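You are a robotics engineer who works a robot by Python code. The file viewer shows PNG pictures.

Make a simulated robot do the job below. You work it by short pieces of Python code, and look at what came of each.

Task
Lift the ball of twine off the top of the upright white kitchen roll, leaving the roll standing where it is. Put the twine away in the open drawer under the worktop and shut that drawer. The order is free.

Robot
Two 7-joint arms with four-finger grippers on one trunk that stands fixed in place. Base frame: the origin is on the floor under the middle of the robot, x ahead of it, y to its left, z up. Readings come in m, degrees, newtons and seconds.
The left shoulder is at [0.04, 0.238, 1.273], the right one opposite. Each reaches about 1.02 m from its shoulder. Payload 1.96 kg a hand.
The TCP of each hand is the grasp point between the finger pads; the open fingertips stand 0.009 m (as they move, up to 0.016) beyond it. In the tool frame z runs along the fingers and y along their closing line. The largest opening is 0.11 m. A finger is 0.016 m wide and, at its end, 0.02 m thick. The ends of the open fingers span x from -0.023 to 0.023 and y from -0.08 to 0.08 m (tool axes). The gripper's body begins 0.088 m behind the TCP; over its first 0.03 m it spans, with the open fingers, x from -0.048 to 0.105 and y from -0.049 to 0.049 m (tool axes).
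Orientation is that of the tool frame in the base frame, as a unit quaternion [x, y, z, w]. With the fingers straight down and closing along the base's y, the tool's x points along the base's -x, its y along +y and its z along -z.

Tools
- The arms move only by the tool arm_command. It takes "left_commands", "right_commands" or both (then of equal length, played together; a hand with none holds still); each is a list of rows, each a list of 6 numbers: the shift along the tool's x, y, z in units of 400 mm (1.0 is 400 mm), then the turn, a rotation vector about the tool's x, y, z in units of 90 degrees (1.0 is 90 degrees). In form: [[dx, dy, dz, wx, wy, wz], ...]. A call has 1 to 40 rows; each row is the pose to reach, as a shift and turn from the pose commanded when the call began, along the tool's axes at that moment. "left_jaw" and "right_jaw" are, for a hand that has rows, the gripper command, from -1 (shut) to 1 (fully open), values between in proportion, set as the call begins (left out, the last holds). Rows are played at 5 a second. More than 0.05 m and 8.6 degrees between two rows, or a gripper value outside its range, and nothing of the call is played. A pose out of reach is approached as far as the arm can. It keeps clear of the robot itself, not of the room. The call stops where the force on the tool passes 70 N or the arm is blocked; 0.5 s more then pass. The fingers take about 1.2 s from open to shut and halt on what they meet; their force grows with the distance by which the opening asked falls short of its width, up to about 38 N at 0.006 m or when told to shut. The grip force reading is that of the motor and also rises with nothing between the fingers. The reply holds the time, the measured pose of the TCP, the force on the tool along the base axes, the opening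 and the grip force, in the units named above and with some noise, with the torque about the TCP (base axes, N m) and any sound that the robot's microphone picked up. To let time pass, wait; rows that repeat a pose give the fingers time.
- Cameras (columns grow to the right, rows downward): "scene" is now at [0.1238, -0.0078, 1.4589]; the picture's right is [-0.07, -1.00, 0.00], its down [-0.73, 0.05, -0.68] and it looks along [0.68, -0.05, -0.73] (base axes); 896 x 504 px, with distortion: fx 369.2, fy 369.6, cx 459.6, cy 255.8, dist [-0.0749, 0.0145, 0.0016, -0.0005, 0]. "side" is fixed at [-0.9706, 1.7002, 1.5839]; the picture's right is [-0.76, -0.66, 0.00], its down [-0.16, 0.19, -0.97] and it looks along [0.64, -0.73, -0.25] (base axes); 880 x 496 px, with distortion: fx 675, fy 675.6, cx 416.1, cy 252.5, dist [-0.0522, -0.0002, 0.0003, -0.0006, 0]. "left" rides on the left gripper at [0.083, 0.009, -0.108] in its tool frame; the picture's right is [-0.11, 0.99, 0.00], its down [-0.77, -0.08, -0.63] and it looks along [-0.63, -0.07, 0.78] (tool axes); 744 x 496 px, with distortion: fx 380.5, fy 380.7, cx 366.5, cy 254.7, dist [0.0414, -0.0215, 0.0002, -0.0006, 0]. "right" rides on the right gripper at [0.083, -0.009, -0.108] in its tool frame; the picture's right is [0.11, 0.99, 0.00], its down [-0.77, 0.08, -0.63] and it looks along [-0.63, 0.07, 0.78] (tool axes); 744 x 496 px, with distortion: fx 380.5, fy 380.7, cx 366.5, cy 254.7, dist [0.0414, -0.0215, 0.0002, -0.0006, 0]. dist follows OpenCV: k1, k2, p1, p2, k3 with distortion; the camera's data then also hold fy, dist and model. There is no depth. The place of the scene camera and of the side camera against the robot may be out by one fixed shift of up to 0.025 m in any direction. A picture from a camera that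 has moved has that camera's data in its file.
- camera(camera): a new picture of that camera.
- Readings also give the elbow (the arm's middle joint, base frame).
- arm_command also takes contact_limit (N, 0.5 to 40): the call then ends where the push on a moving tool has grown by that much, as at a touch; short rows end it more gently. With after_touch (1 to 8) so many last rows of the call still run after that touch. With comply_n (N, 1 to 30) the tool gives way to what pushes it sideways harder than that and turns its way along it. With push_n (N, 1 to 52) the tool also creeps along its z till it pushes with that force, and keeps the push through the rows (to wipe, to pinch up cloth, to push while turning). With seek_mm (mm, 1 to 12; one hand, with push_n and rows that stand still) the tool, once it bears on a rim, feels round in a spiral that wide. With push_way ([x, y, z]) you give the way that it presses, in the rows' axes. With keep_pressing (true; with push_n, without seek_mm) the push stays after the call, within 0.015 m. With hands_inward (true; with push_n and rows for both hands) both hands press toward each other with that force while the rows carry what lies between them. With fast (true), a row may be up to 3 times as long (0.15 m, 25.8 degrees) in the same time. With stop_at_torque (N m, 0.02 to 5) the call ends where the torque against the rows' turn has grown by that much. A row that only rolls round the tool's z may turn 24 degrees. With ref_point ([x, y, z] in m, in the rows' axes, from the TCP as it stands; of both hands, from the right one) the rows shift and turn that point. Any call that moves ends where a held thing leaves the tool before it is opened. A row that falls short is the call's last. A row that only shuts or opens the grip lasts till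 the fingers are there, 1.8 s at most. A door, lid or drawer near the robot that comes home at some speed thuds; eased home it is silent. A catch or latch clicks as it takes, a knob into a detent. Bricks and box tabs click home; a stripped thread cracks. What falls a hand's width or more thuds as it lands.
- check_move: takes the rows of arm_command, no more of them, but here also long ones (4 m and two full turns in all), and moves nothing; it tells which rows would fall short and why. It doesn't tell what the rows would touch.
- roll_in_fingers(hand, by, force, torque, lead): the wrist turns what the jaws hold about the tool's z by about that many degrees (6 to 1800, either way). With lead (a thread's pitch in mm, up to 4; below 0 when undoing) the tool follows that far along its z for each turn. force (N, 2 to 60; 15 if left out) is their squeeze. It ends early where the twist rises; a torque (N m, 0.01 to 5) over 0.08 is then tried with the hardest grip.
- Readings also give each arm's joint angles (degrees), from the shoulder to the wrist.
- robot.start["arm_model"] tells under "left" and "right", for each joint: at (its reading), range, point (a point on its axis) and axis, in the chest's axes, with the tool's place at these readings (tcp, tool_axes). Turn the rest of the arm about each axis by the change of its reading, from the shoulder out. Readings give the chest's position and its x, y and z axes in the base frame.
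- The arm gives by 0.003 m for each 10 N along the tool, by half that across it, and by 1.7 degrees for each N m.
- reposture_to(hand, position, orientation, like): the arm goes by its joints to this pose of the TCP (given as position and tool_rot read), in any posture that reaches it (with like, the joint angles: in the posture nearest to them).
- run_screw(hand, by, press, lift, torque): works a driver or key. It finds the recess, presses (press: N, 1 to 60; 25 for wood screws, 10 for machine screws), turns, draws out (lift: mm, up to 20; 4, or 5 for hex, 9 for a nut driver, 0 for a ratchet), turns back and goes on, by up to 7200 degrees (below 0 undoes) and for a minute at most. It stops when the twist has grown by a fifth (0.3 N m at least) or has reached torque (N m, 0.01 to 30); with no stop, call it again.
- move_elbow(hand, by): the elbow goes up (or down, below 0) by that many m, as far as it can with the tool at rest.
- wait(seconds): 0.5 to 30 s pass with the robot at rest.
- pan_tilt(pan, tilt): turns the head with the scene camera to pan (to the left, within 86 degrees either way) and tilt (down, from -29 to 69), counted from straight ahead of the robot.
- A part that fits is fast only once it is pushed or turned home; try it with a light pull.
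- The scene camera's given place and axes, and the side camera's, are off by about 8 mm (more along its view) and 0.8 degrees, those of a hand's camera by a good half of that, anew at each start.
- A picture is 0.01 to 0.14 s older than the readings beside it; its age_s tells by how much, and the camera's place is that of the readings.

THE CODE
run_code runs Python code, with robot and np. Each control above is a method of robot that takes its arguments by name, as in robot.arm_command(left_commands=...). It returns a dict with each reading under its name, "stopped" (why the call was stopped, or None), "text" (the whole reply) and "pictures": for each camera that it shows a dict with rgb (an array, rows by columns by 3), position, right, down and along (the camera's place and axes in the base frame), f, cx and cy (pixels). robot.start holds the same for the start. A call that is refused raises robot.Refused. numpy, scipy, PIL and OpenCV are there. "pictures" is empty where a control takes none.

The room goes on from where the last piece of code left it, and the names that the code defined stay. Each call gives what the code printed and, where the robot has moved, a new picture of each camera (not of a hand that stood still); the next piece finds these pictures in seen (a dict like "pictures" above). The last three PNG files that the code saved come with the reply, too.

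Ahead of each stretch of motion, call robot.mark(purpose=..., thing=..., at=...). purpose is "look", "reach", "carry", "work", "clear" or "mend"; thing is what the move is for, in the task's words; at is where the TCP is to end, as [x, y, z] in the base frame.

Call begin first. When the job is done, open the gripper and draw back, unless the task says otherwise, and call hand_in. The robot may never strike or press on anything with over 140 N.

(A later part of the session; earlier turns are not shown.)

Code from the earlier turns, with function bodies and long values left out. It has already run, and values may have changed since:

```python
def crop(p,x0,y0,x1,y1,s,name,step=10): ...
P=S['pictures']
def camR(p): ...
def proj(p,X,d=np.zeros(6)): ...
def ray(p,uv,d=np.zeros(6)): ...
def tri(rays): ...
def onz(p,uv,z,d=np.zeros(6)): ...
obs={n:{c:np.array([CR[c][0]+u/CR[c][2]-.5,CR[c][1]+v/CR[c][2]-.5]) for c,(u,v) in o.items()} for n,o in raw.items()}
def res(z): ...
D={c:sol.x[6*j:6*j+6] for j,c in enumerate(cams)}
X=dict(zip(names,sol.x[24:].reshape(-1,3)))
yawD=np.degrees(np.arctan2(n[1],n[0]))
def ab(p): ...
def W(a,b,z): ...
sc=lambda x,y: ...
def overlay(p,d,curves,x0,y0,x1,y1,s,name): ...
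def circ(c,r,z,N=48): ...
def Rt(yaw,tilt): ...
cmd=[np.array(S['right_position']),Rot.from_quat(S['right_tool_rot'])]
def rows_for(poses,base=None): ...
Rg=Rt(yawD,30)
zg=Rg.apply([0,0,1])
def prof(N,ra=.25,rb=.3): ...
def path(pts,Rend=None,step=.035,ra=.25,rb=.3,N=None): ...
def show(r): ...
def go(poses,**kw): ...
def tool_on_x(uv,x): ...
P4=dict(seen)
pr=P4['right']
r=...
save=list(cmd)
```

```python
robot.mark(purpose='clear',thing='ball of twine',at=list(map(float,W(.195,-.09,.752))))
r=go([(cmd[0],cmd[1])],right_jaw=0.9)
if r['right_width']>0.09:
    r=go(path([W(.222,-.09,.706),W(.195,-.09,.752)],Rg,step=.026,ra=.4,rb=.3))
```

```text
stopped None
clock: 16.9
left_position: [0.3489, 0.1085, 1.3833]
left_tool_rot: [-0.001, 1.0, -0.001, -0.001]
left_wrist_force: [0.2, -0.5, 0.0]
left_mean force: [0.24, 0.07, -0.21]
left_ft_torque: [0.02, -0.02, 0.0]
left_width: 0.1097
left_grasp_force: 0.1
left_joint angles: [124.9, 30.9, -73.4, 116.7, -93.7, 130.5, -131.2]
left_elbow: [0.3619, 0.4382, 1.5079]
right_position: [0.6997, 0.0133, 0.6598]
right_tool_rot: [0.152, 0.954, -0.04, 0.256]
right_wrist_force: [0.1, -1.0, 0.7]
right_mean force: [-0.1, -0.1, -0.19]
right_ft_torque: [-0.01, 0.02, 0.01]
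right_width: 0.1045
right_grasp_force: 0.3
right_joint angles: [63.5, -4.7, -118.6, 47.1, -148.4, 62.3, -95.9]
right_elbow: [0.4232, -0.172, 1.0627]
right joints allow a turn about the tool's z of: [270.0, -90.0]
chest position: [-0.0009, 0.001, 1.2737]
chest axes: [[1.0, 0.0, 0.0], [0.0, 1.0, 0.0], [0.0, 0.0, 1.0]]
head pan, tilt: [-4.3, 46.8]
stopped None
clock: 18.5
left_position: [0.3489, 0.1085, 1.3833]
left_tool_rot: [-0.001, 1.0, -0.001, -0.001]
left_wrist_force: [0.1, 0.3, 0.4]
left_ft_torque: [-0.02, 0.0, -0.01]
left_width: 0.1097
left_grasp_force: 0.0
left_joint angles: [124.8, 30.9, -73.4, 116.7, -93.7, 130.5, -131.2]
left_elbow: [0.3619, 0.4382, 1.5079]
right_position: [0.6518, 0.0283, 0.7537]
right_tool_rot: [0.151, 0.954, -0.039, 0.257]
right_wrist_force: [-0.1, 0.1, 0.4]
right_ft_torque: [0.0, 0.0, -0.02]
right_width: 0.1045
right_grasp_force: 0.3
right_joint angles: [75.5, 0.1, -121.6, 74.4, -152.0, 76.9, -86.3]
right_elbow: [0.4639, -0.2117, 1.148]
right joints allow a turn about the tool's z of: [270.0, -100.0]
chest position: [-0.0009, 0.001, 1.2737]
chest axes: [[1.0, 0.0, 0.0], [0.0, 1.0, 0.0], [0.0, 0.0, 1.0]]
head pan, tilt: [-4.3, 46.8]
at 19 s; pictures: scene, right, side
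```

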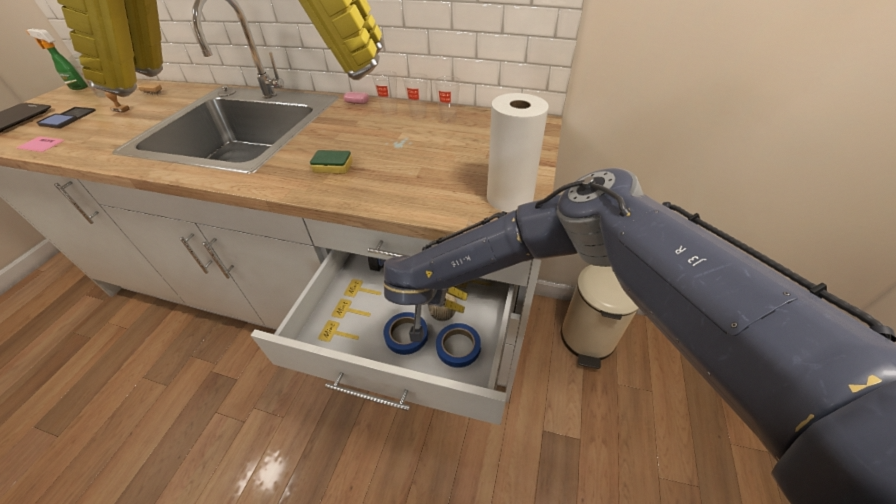

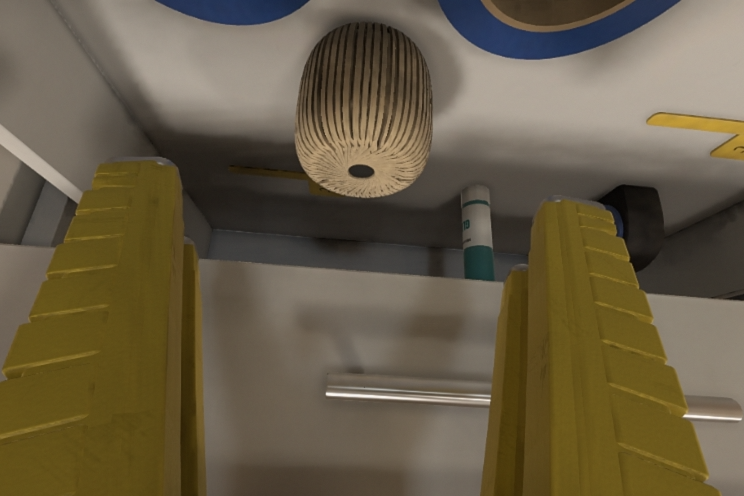

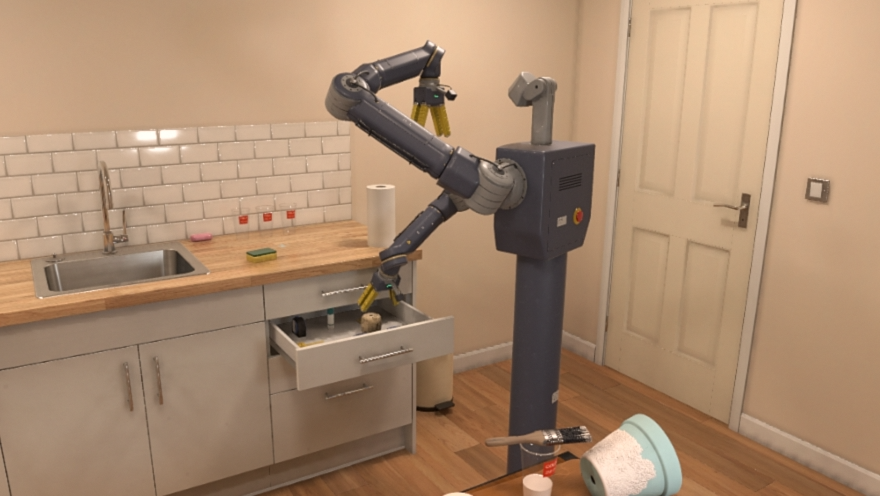

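```python
P6=dict(seen); r6=r
bP=-.175; zP=.685
ps=path([W(.13,-.112,.79),W(.03,-.16,.795),W(-.03,bP,.783),W(-.052,bP,.74),W(-.043,bP,zP)],Rg,step=.036,ra=.2,rb=.4)
t=robot.check_move(right_commands=rows_for(ps+[(W(.29,bP,zP),Rg)]))['text']; print(t)
if 'every row' in t:
    robot.mark(purpose='reach',thing='open drawer',at=list(map(float,W(-.028,bP,zP))))
    r=go(ps,right_jaw=-1)
    print(ab(np.array(r['right_position'])))
```

```text
every row is in reach
stopped None
clock: 21.6
left_position: [0.3488, 0.1085, 1.3833]
left_tool_rot: [-0.001, 1.0, -0.001, -0.001]
left_wrist_force: [0.1, -1.0, 0.6]
left_ft_torque: [-0.01, -0.02, 0.0]
left_width: 0.1097
left_grasp_force: 0.1
left_joint angles: [124.9, 30.9, -73.4, 116.7, -93.7, 130.5, -131.2]
left_elbow: [0.3619, 0.4382, 1.5079]
right_position: [0.3966, 0.0219, 0.6857]
right_tool_rot: [0.151, 0.954, -0.042, 0.257]
right_wrist_force: [-0.7, -0.2, -0.1]
right_ft_torque: [-0.01, -0.02, -0.01]
right_width: 0.0
right_grasp_force: 28.7
right_joint angles: [74.2, -12.7, -145.3, 102.3, -164.0, 89.4, -44.9]
right_elbow: [0.4453, -0.1241, 1.1286]
right joints allow a turn about the tool's z of: [210.0, -130.0]
chest position: [-0.0009, 0.001, 1.2737]
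chest axes: [[1.0, 0.0, 0.0], [0.0, 1.0, 0.0], [0.0, 0.0, 1.0]]
head pan, tilt: [-4.3, 46.8]
[-0.0437 -0.1751  0.6857]
at 22 s; pictures: scene, right, side
```

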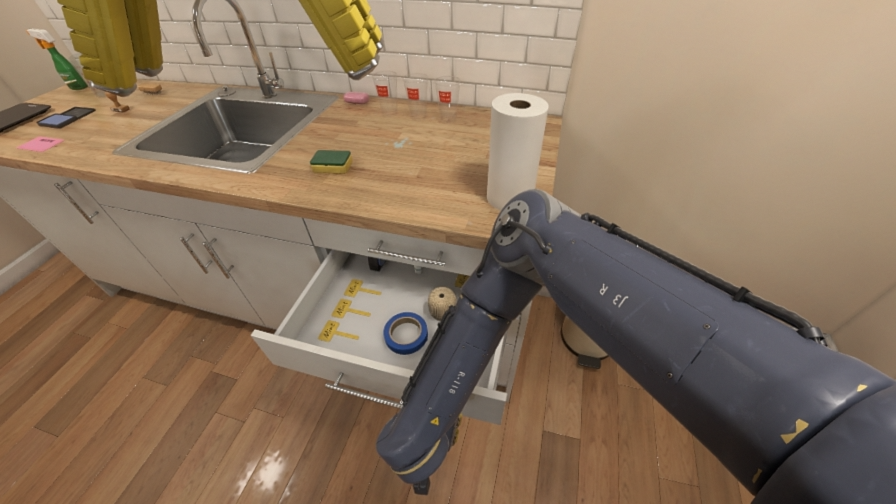

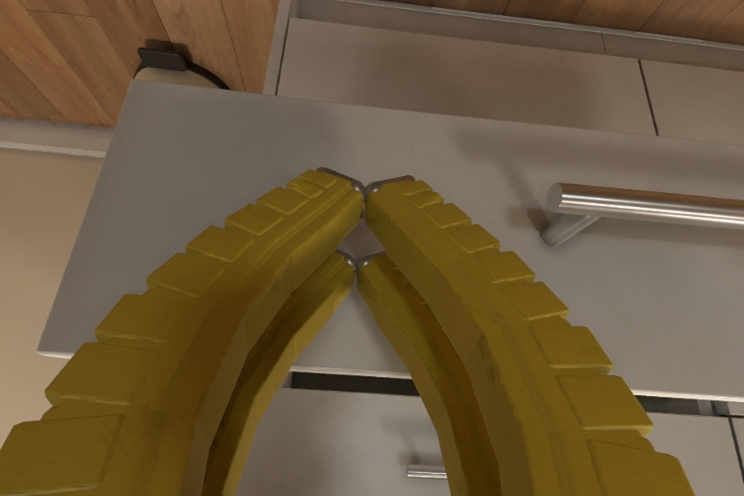

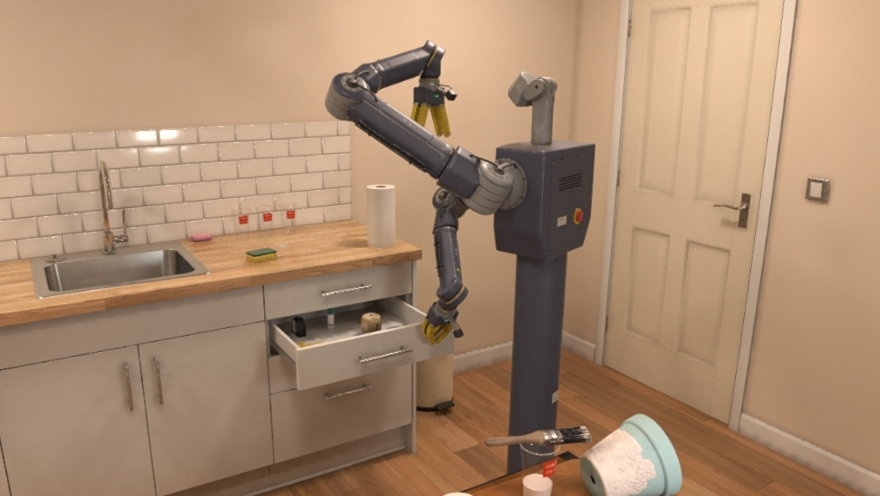

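```python
P7=dict(seen); r7=r
up=[.004,.005,.005,.005,.006,.008,.011,.014]; dn=[.014,.011,.008,.006,.004]
rest=(.245+.043)-sum(up)-sum(dn); k=int(np.ceil(rest/.016))
A=-.043+np.cumsum(up+[rest/k]*k+dn); print(A)
ps=[(W(a,bP,zP),Rg) for a in A]
t=robot.check_move(right_commands=rows_for(ps))['text']; print(t)
if 'every row' in t:
    robot.mark(purpose='work',thing='open drawer',at=list(map(float,W(.277,bP,zP))))
    r=go(ps)
    print(ab(np.array(r['right_position'])),ab(np.array(r['right_elbow'])))
```

```text
[-0.039  -0.034  -0.029  -0.024  -0.018  -0.01    0.001   0.015   0.0306  0.0462  0.0618  0.0773  0.0929  0.1085  0.1241  0.1397  0.1553  0.1708  0.1864
  0.202   0.216   0.227   0.235   0.241   0.245 ]
every row is in reach
stopped None
clock: 26.9
left_position: [0.3487, 0.1086, 1.3834]
left_tool_rot: [-0.001, 1.0, -0.001, -0.001]
left_wrist_force: [0.2, -0.5, -0.2]
left_ft_torque: [-0.02, 0.0, 0.02]
left_width: 0.1097
left_grasp_force: 0.0
left_joint angles: [124.9, 30.9, -73.4, 116.7, -93.7, 130.5, -131.2]
left_elbow: [0.3619, 0.4382, 1.5079]
right_position: [0.6697, -0.067, 0.6855]
right_tool_rot: [0.151, 0.954, -0.041, 0.255]
right_wrist_force: [-4.4, 1.9, -1.3]
right_ft_torque: [-0.04, 0.03, 0.01]
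right_width: 0.0
right_grasp_force: 32.0
right_joint angles: [75.8, 2.9, -136.7, 70.2, -145.5, 58.1, -75.1]
right_elbow: [0.4641, -0.2384, 1.1414]
right joints allow a turn about the tool's z of: [270.0, -100.0]
chest position: [-0.001, 0.0011, 1.2737]
chest axes: [[1.0, 0.0001, 0.0001], [-0.0001, 1.0, -0.0001], [-0.0001, 0.0001, 1.0]]
head pan, tilt: [-4.3, 46.8]
[ 0.2435 -0.175   0.6855] [ 0.1011 -0.4016  1.1414]
at 27 s; pictures: scene, right, side
```

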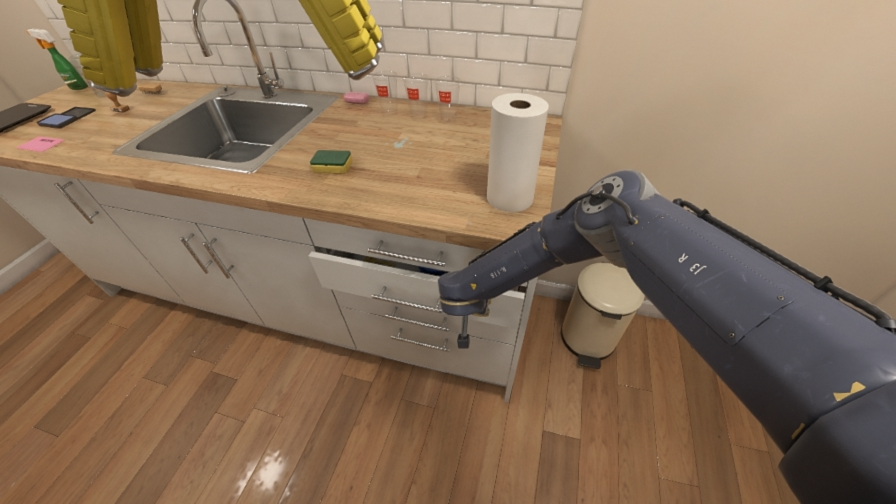

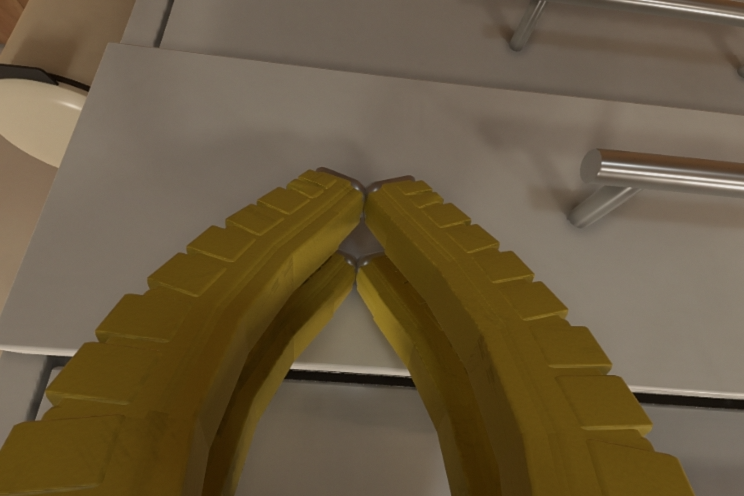

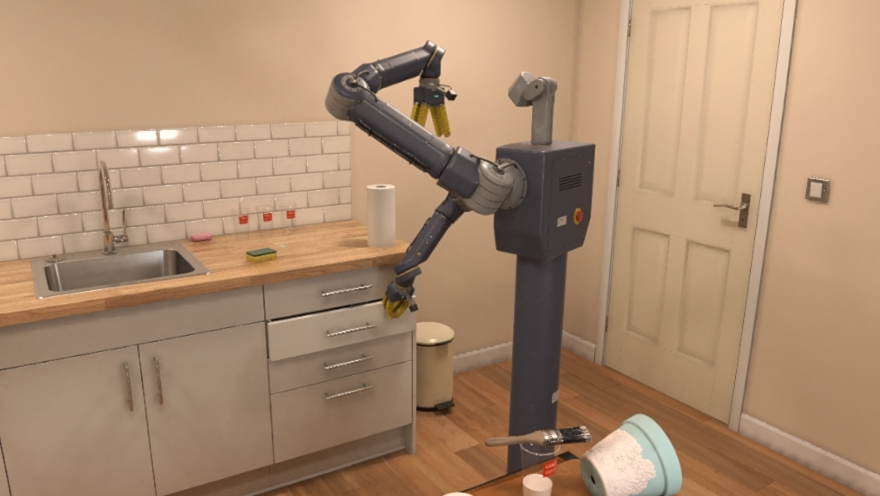

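```python
P8=dict(seen); r8=r
robot.mark(purpose='work',thing='open drawer',at=list(map(float,W(.277,bP,zP))))
r=go([(W(a,bP,zP),Rg) for a in np.arange(.249,.294,.004)],contact_limit=9)
print(ab(np.array(r['right_position'])))
```

```text
stopped stopped in row 11 (right hand): the force on the tool changed by as much as was asked; the commanded pose now lies on the row's line, as far along as the tool got
clock: 29.7
left_position: [0.3489, 0.1085, 1.3833]
left_tool_rot: [-0.001, 1.0, -0.001, -0.001]
left_wrist_force: [0.0, -0.4, 0.1]
left_ft_torque: [0.01, -0.03, -0.02]
left_width: 0.1097
left_grasp_force: 0.0
left_joint angles: [124.9, 30.9, -73.4, 116.7, -93.7, 130.5, -131.2]
left_elbow: [0.3619, 0.4382, 1.5079]
right_position: [0.7029, -0.0775, 0.6859]
right_tool_rot: [0.152, 0.954, -0.042, 0.257]
right_wrist_force: [-1.1, -0.2, 1.4]
right_ft_torque: [0.0, -0.04, 0.01]
right_width: 0.0
right_grasp_force: 32.3
right_joint angles: [73.6, 3.9, -132.2, 63.0, -143.0, 56.3, -83.4]
right_elbow: [0.4616, -0.2492, 1.1255]
right joints allow a turn about the tool's z of: [270.0, -100.0]
chest position: [-0.0009, 0.001, 1.2737]
chest axes: [[1.0, 0.0, 0.0], [0.0, 1.0, 0.0], [0.0, 0.0, 1.0]]
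head pan, tilt: [-4.3, 46.8]
heard: click
stopped in row 11 (right hand): the force on the tool changed by as much as was asked; the commanded pose now lies on the row's line, as far along as the tool got
[ 0.2783 -0.1747  0.6859]
at 30 s; pictures: scene, right, side
```

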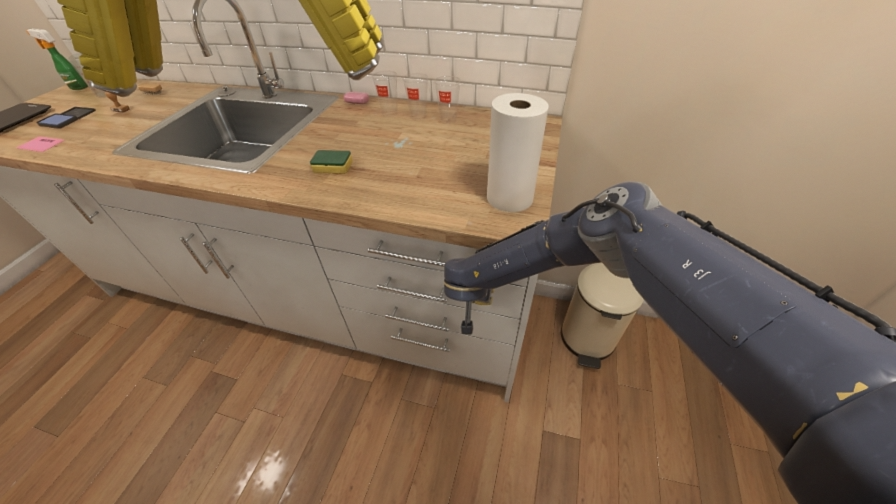

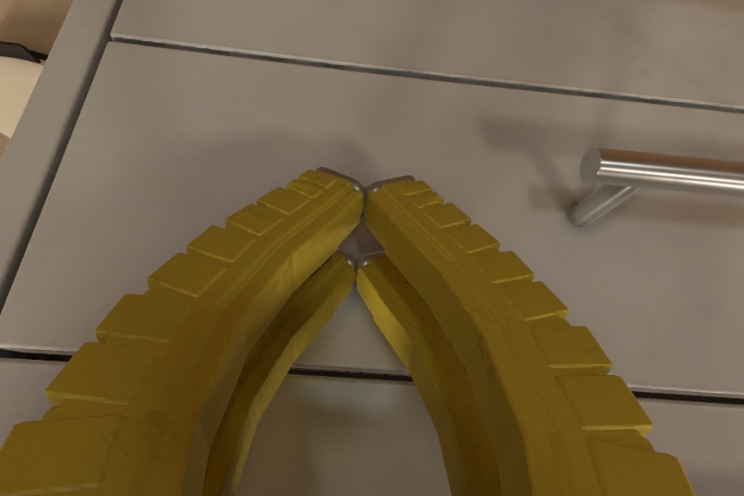

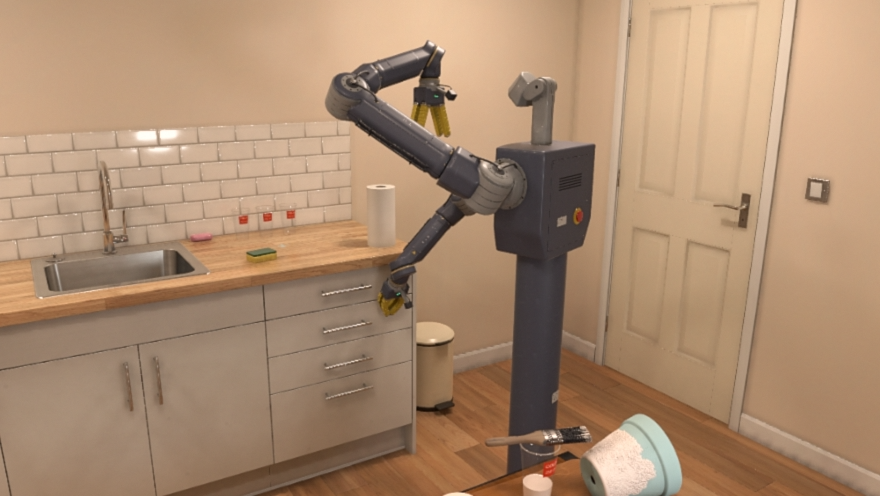

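```python
E=W(.11,-.19,.78)
ps=path([W(.22,-.178,.705),E],Rg,step=.034,ra=.25,rb=.4)
t=robot.check_move(right_commands=rows_for(ps))['text']; print(t)
if 'every row' in t:
    robot.mark(purpose='clear',thing='drawer',at=list(map(float,E)))
    r=go(ps,right_jaw=1)
```

```text
every row is in reach
stopped None
clock: 31.7
left_position: [0.3489, 0.1085, 1.3833]
left_tool_rot: [-0.001, 1.0, -0.001, -0.001]
left_wrist_force: [0.1, -0.5, 0.5]
left_ft_torque: [0.04, -0.01, 0.0]
left_width: 0.1097
left_grasp_force: 0.0
left_joint angles: [124.8, 30.9, -73.4, 116.7, -93.7, 130.5, -131.2]
left_elbow: [0.3619, 0.4382, 1.5079]
right_position: [0.5399, -0.0406, 0.781]
right_tool_rot: [0.148, 0.954, -0.04, 0.256]
right_wrist_force: [-0.3, 1.1, 0.0]
right_ft_torque: [0.04, -0.02, -0.01]
right_width: 0.1097
right_grasp_force: 0.0
right_joint angles: [86.4, 4.1, -135.8, 104.0, -157.4, 80.7, -62.3]
right_elbow: [0.4811, -0.2472, 1.2228]
right joints allow a turn about the tool's z of: [240.0, -120.0]
chest position: [-0.0009, 0.001, 1.2737]
chest axes: [[1.0, 0.0, 0.0], [0.0, 1.0, 0.0], [0.0, 0.0, 1.0]]
head pan, tilt: [-4.3, 46.8]
at 32 s; pictures: scene, right, side
```

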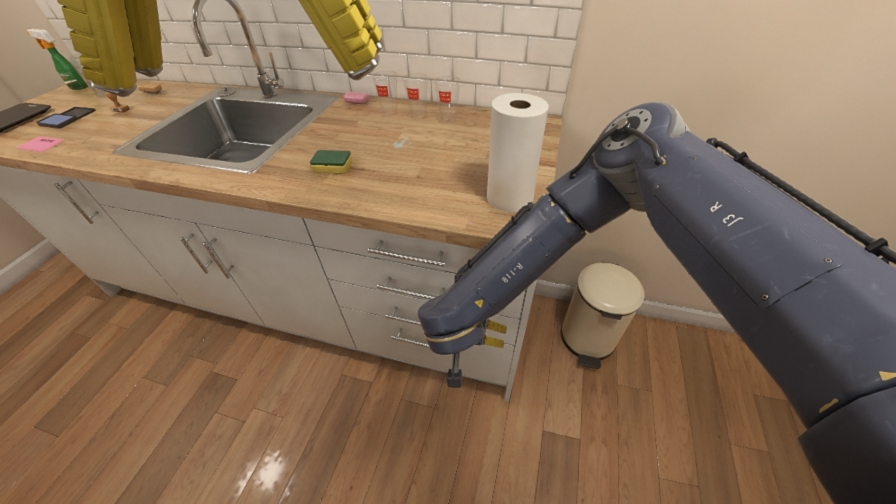

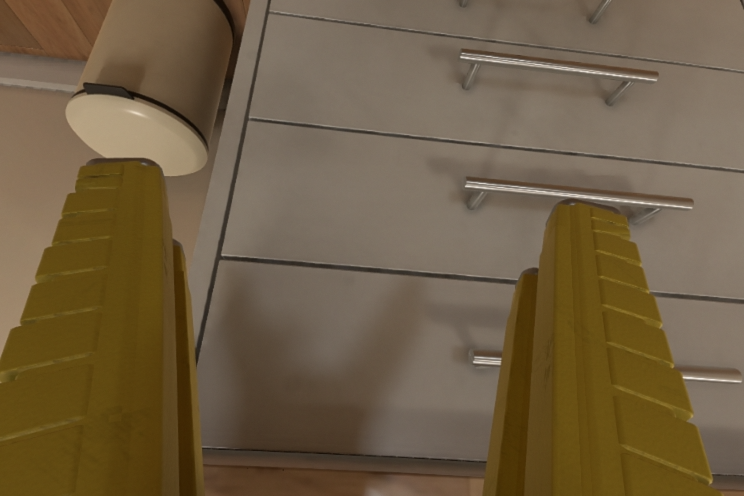

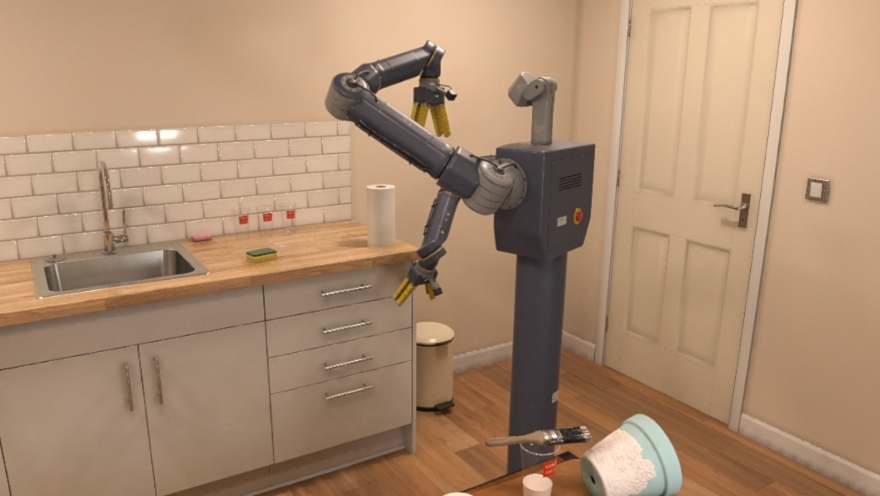

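Request:
hand_in()

```text
Handed in.
```

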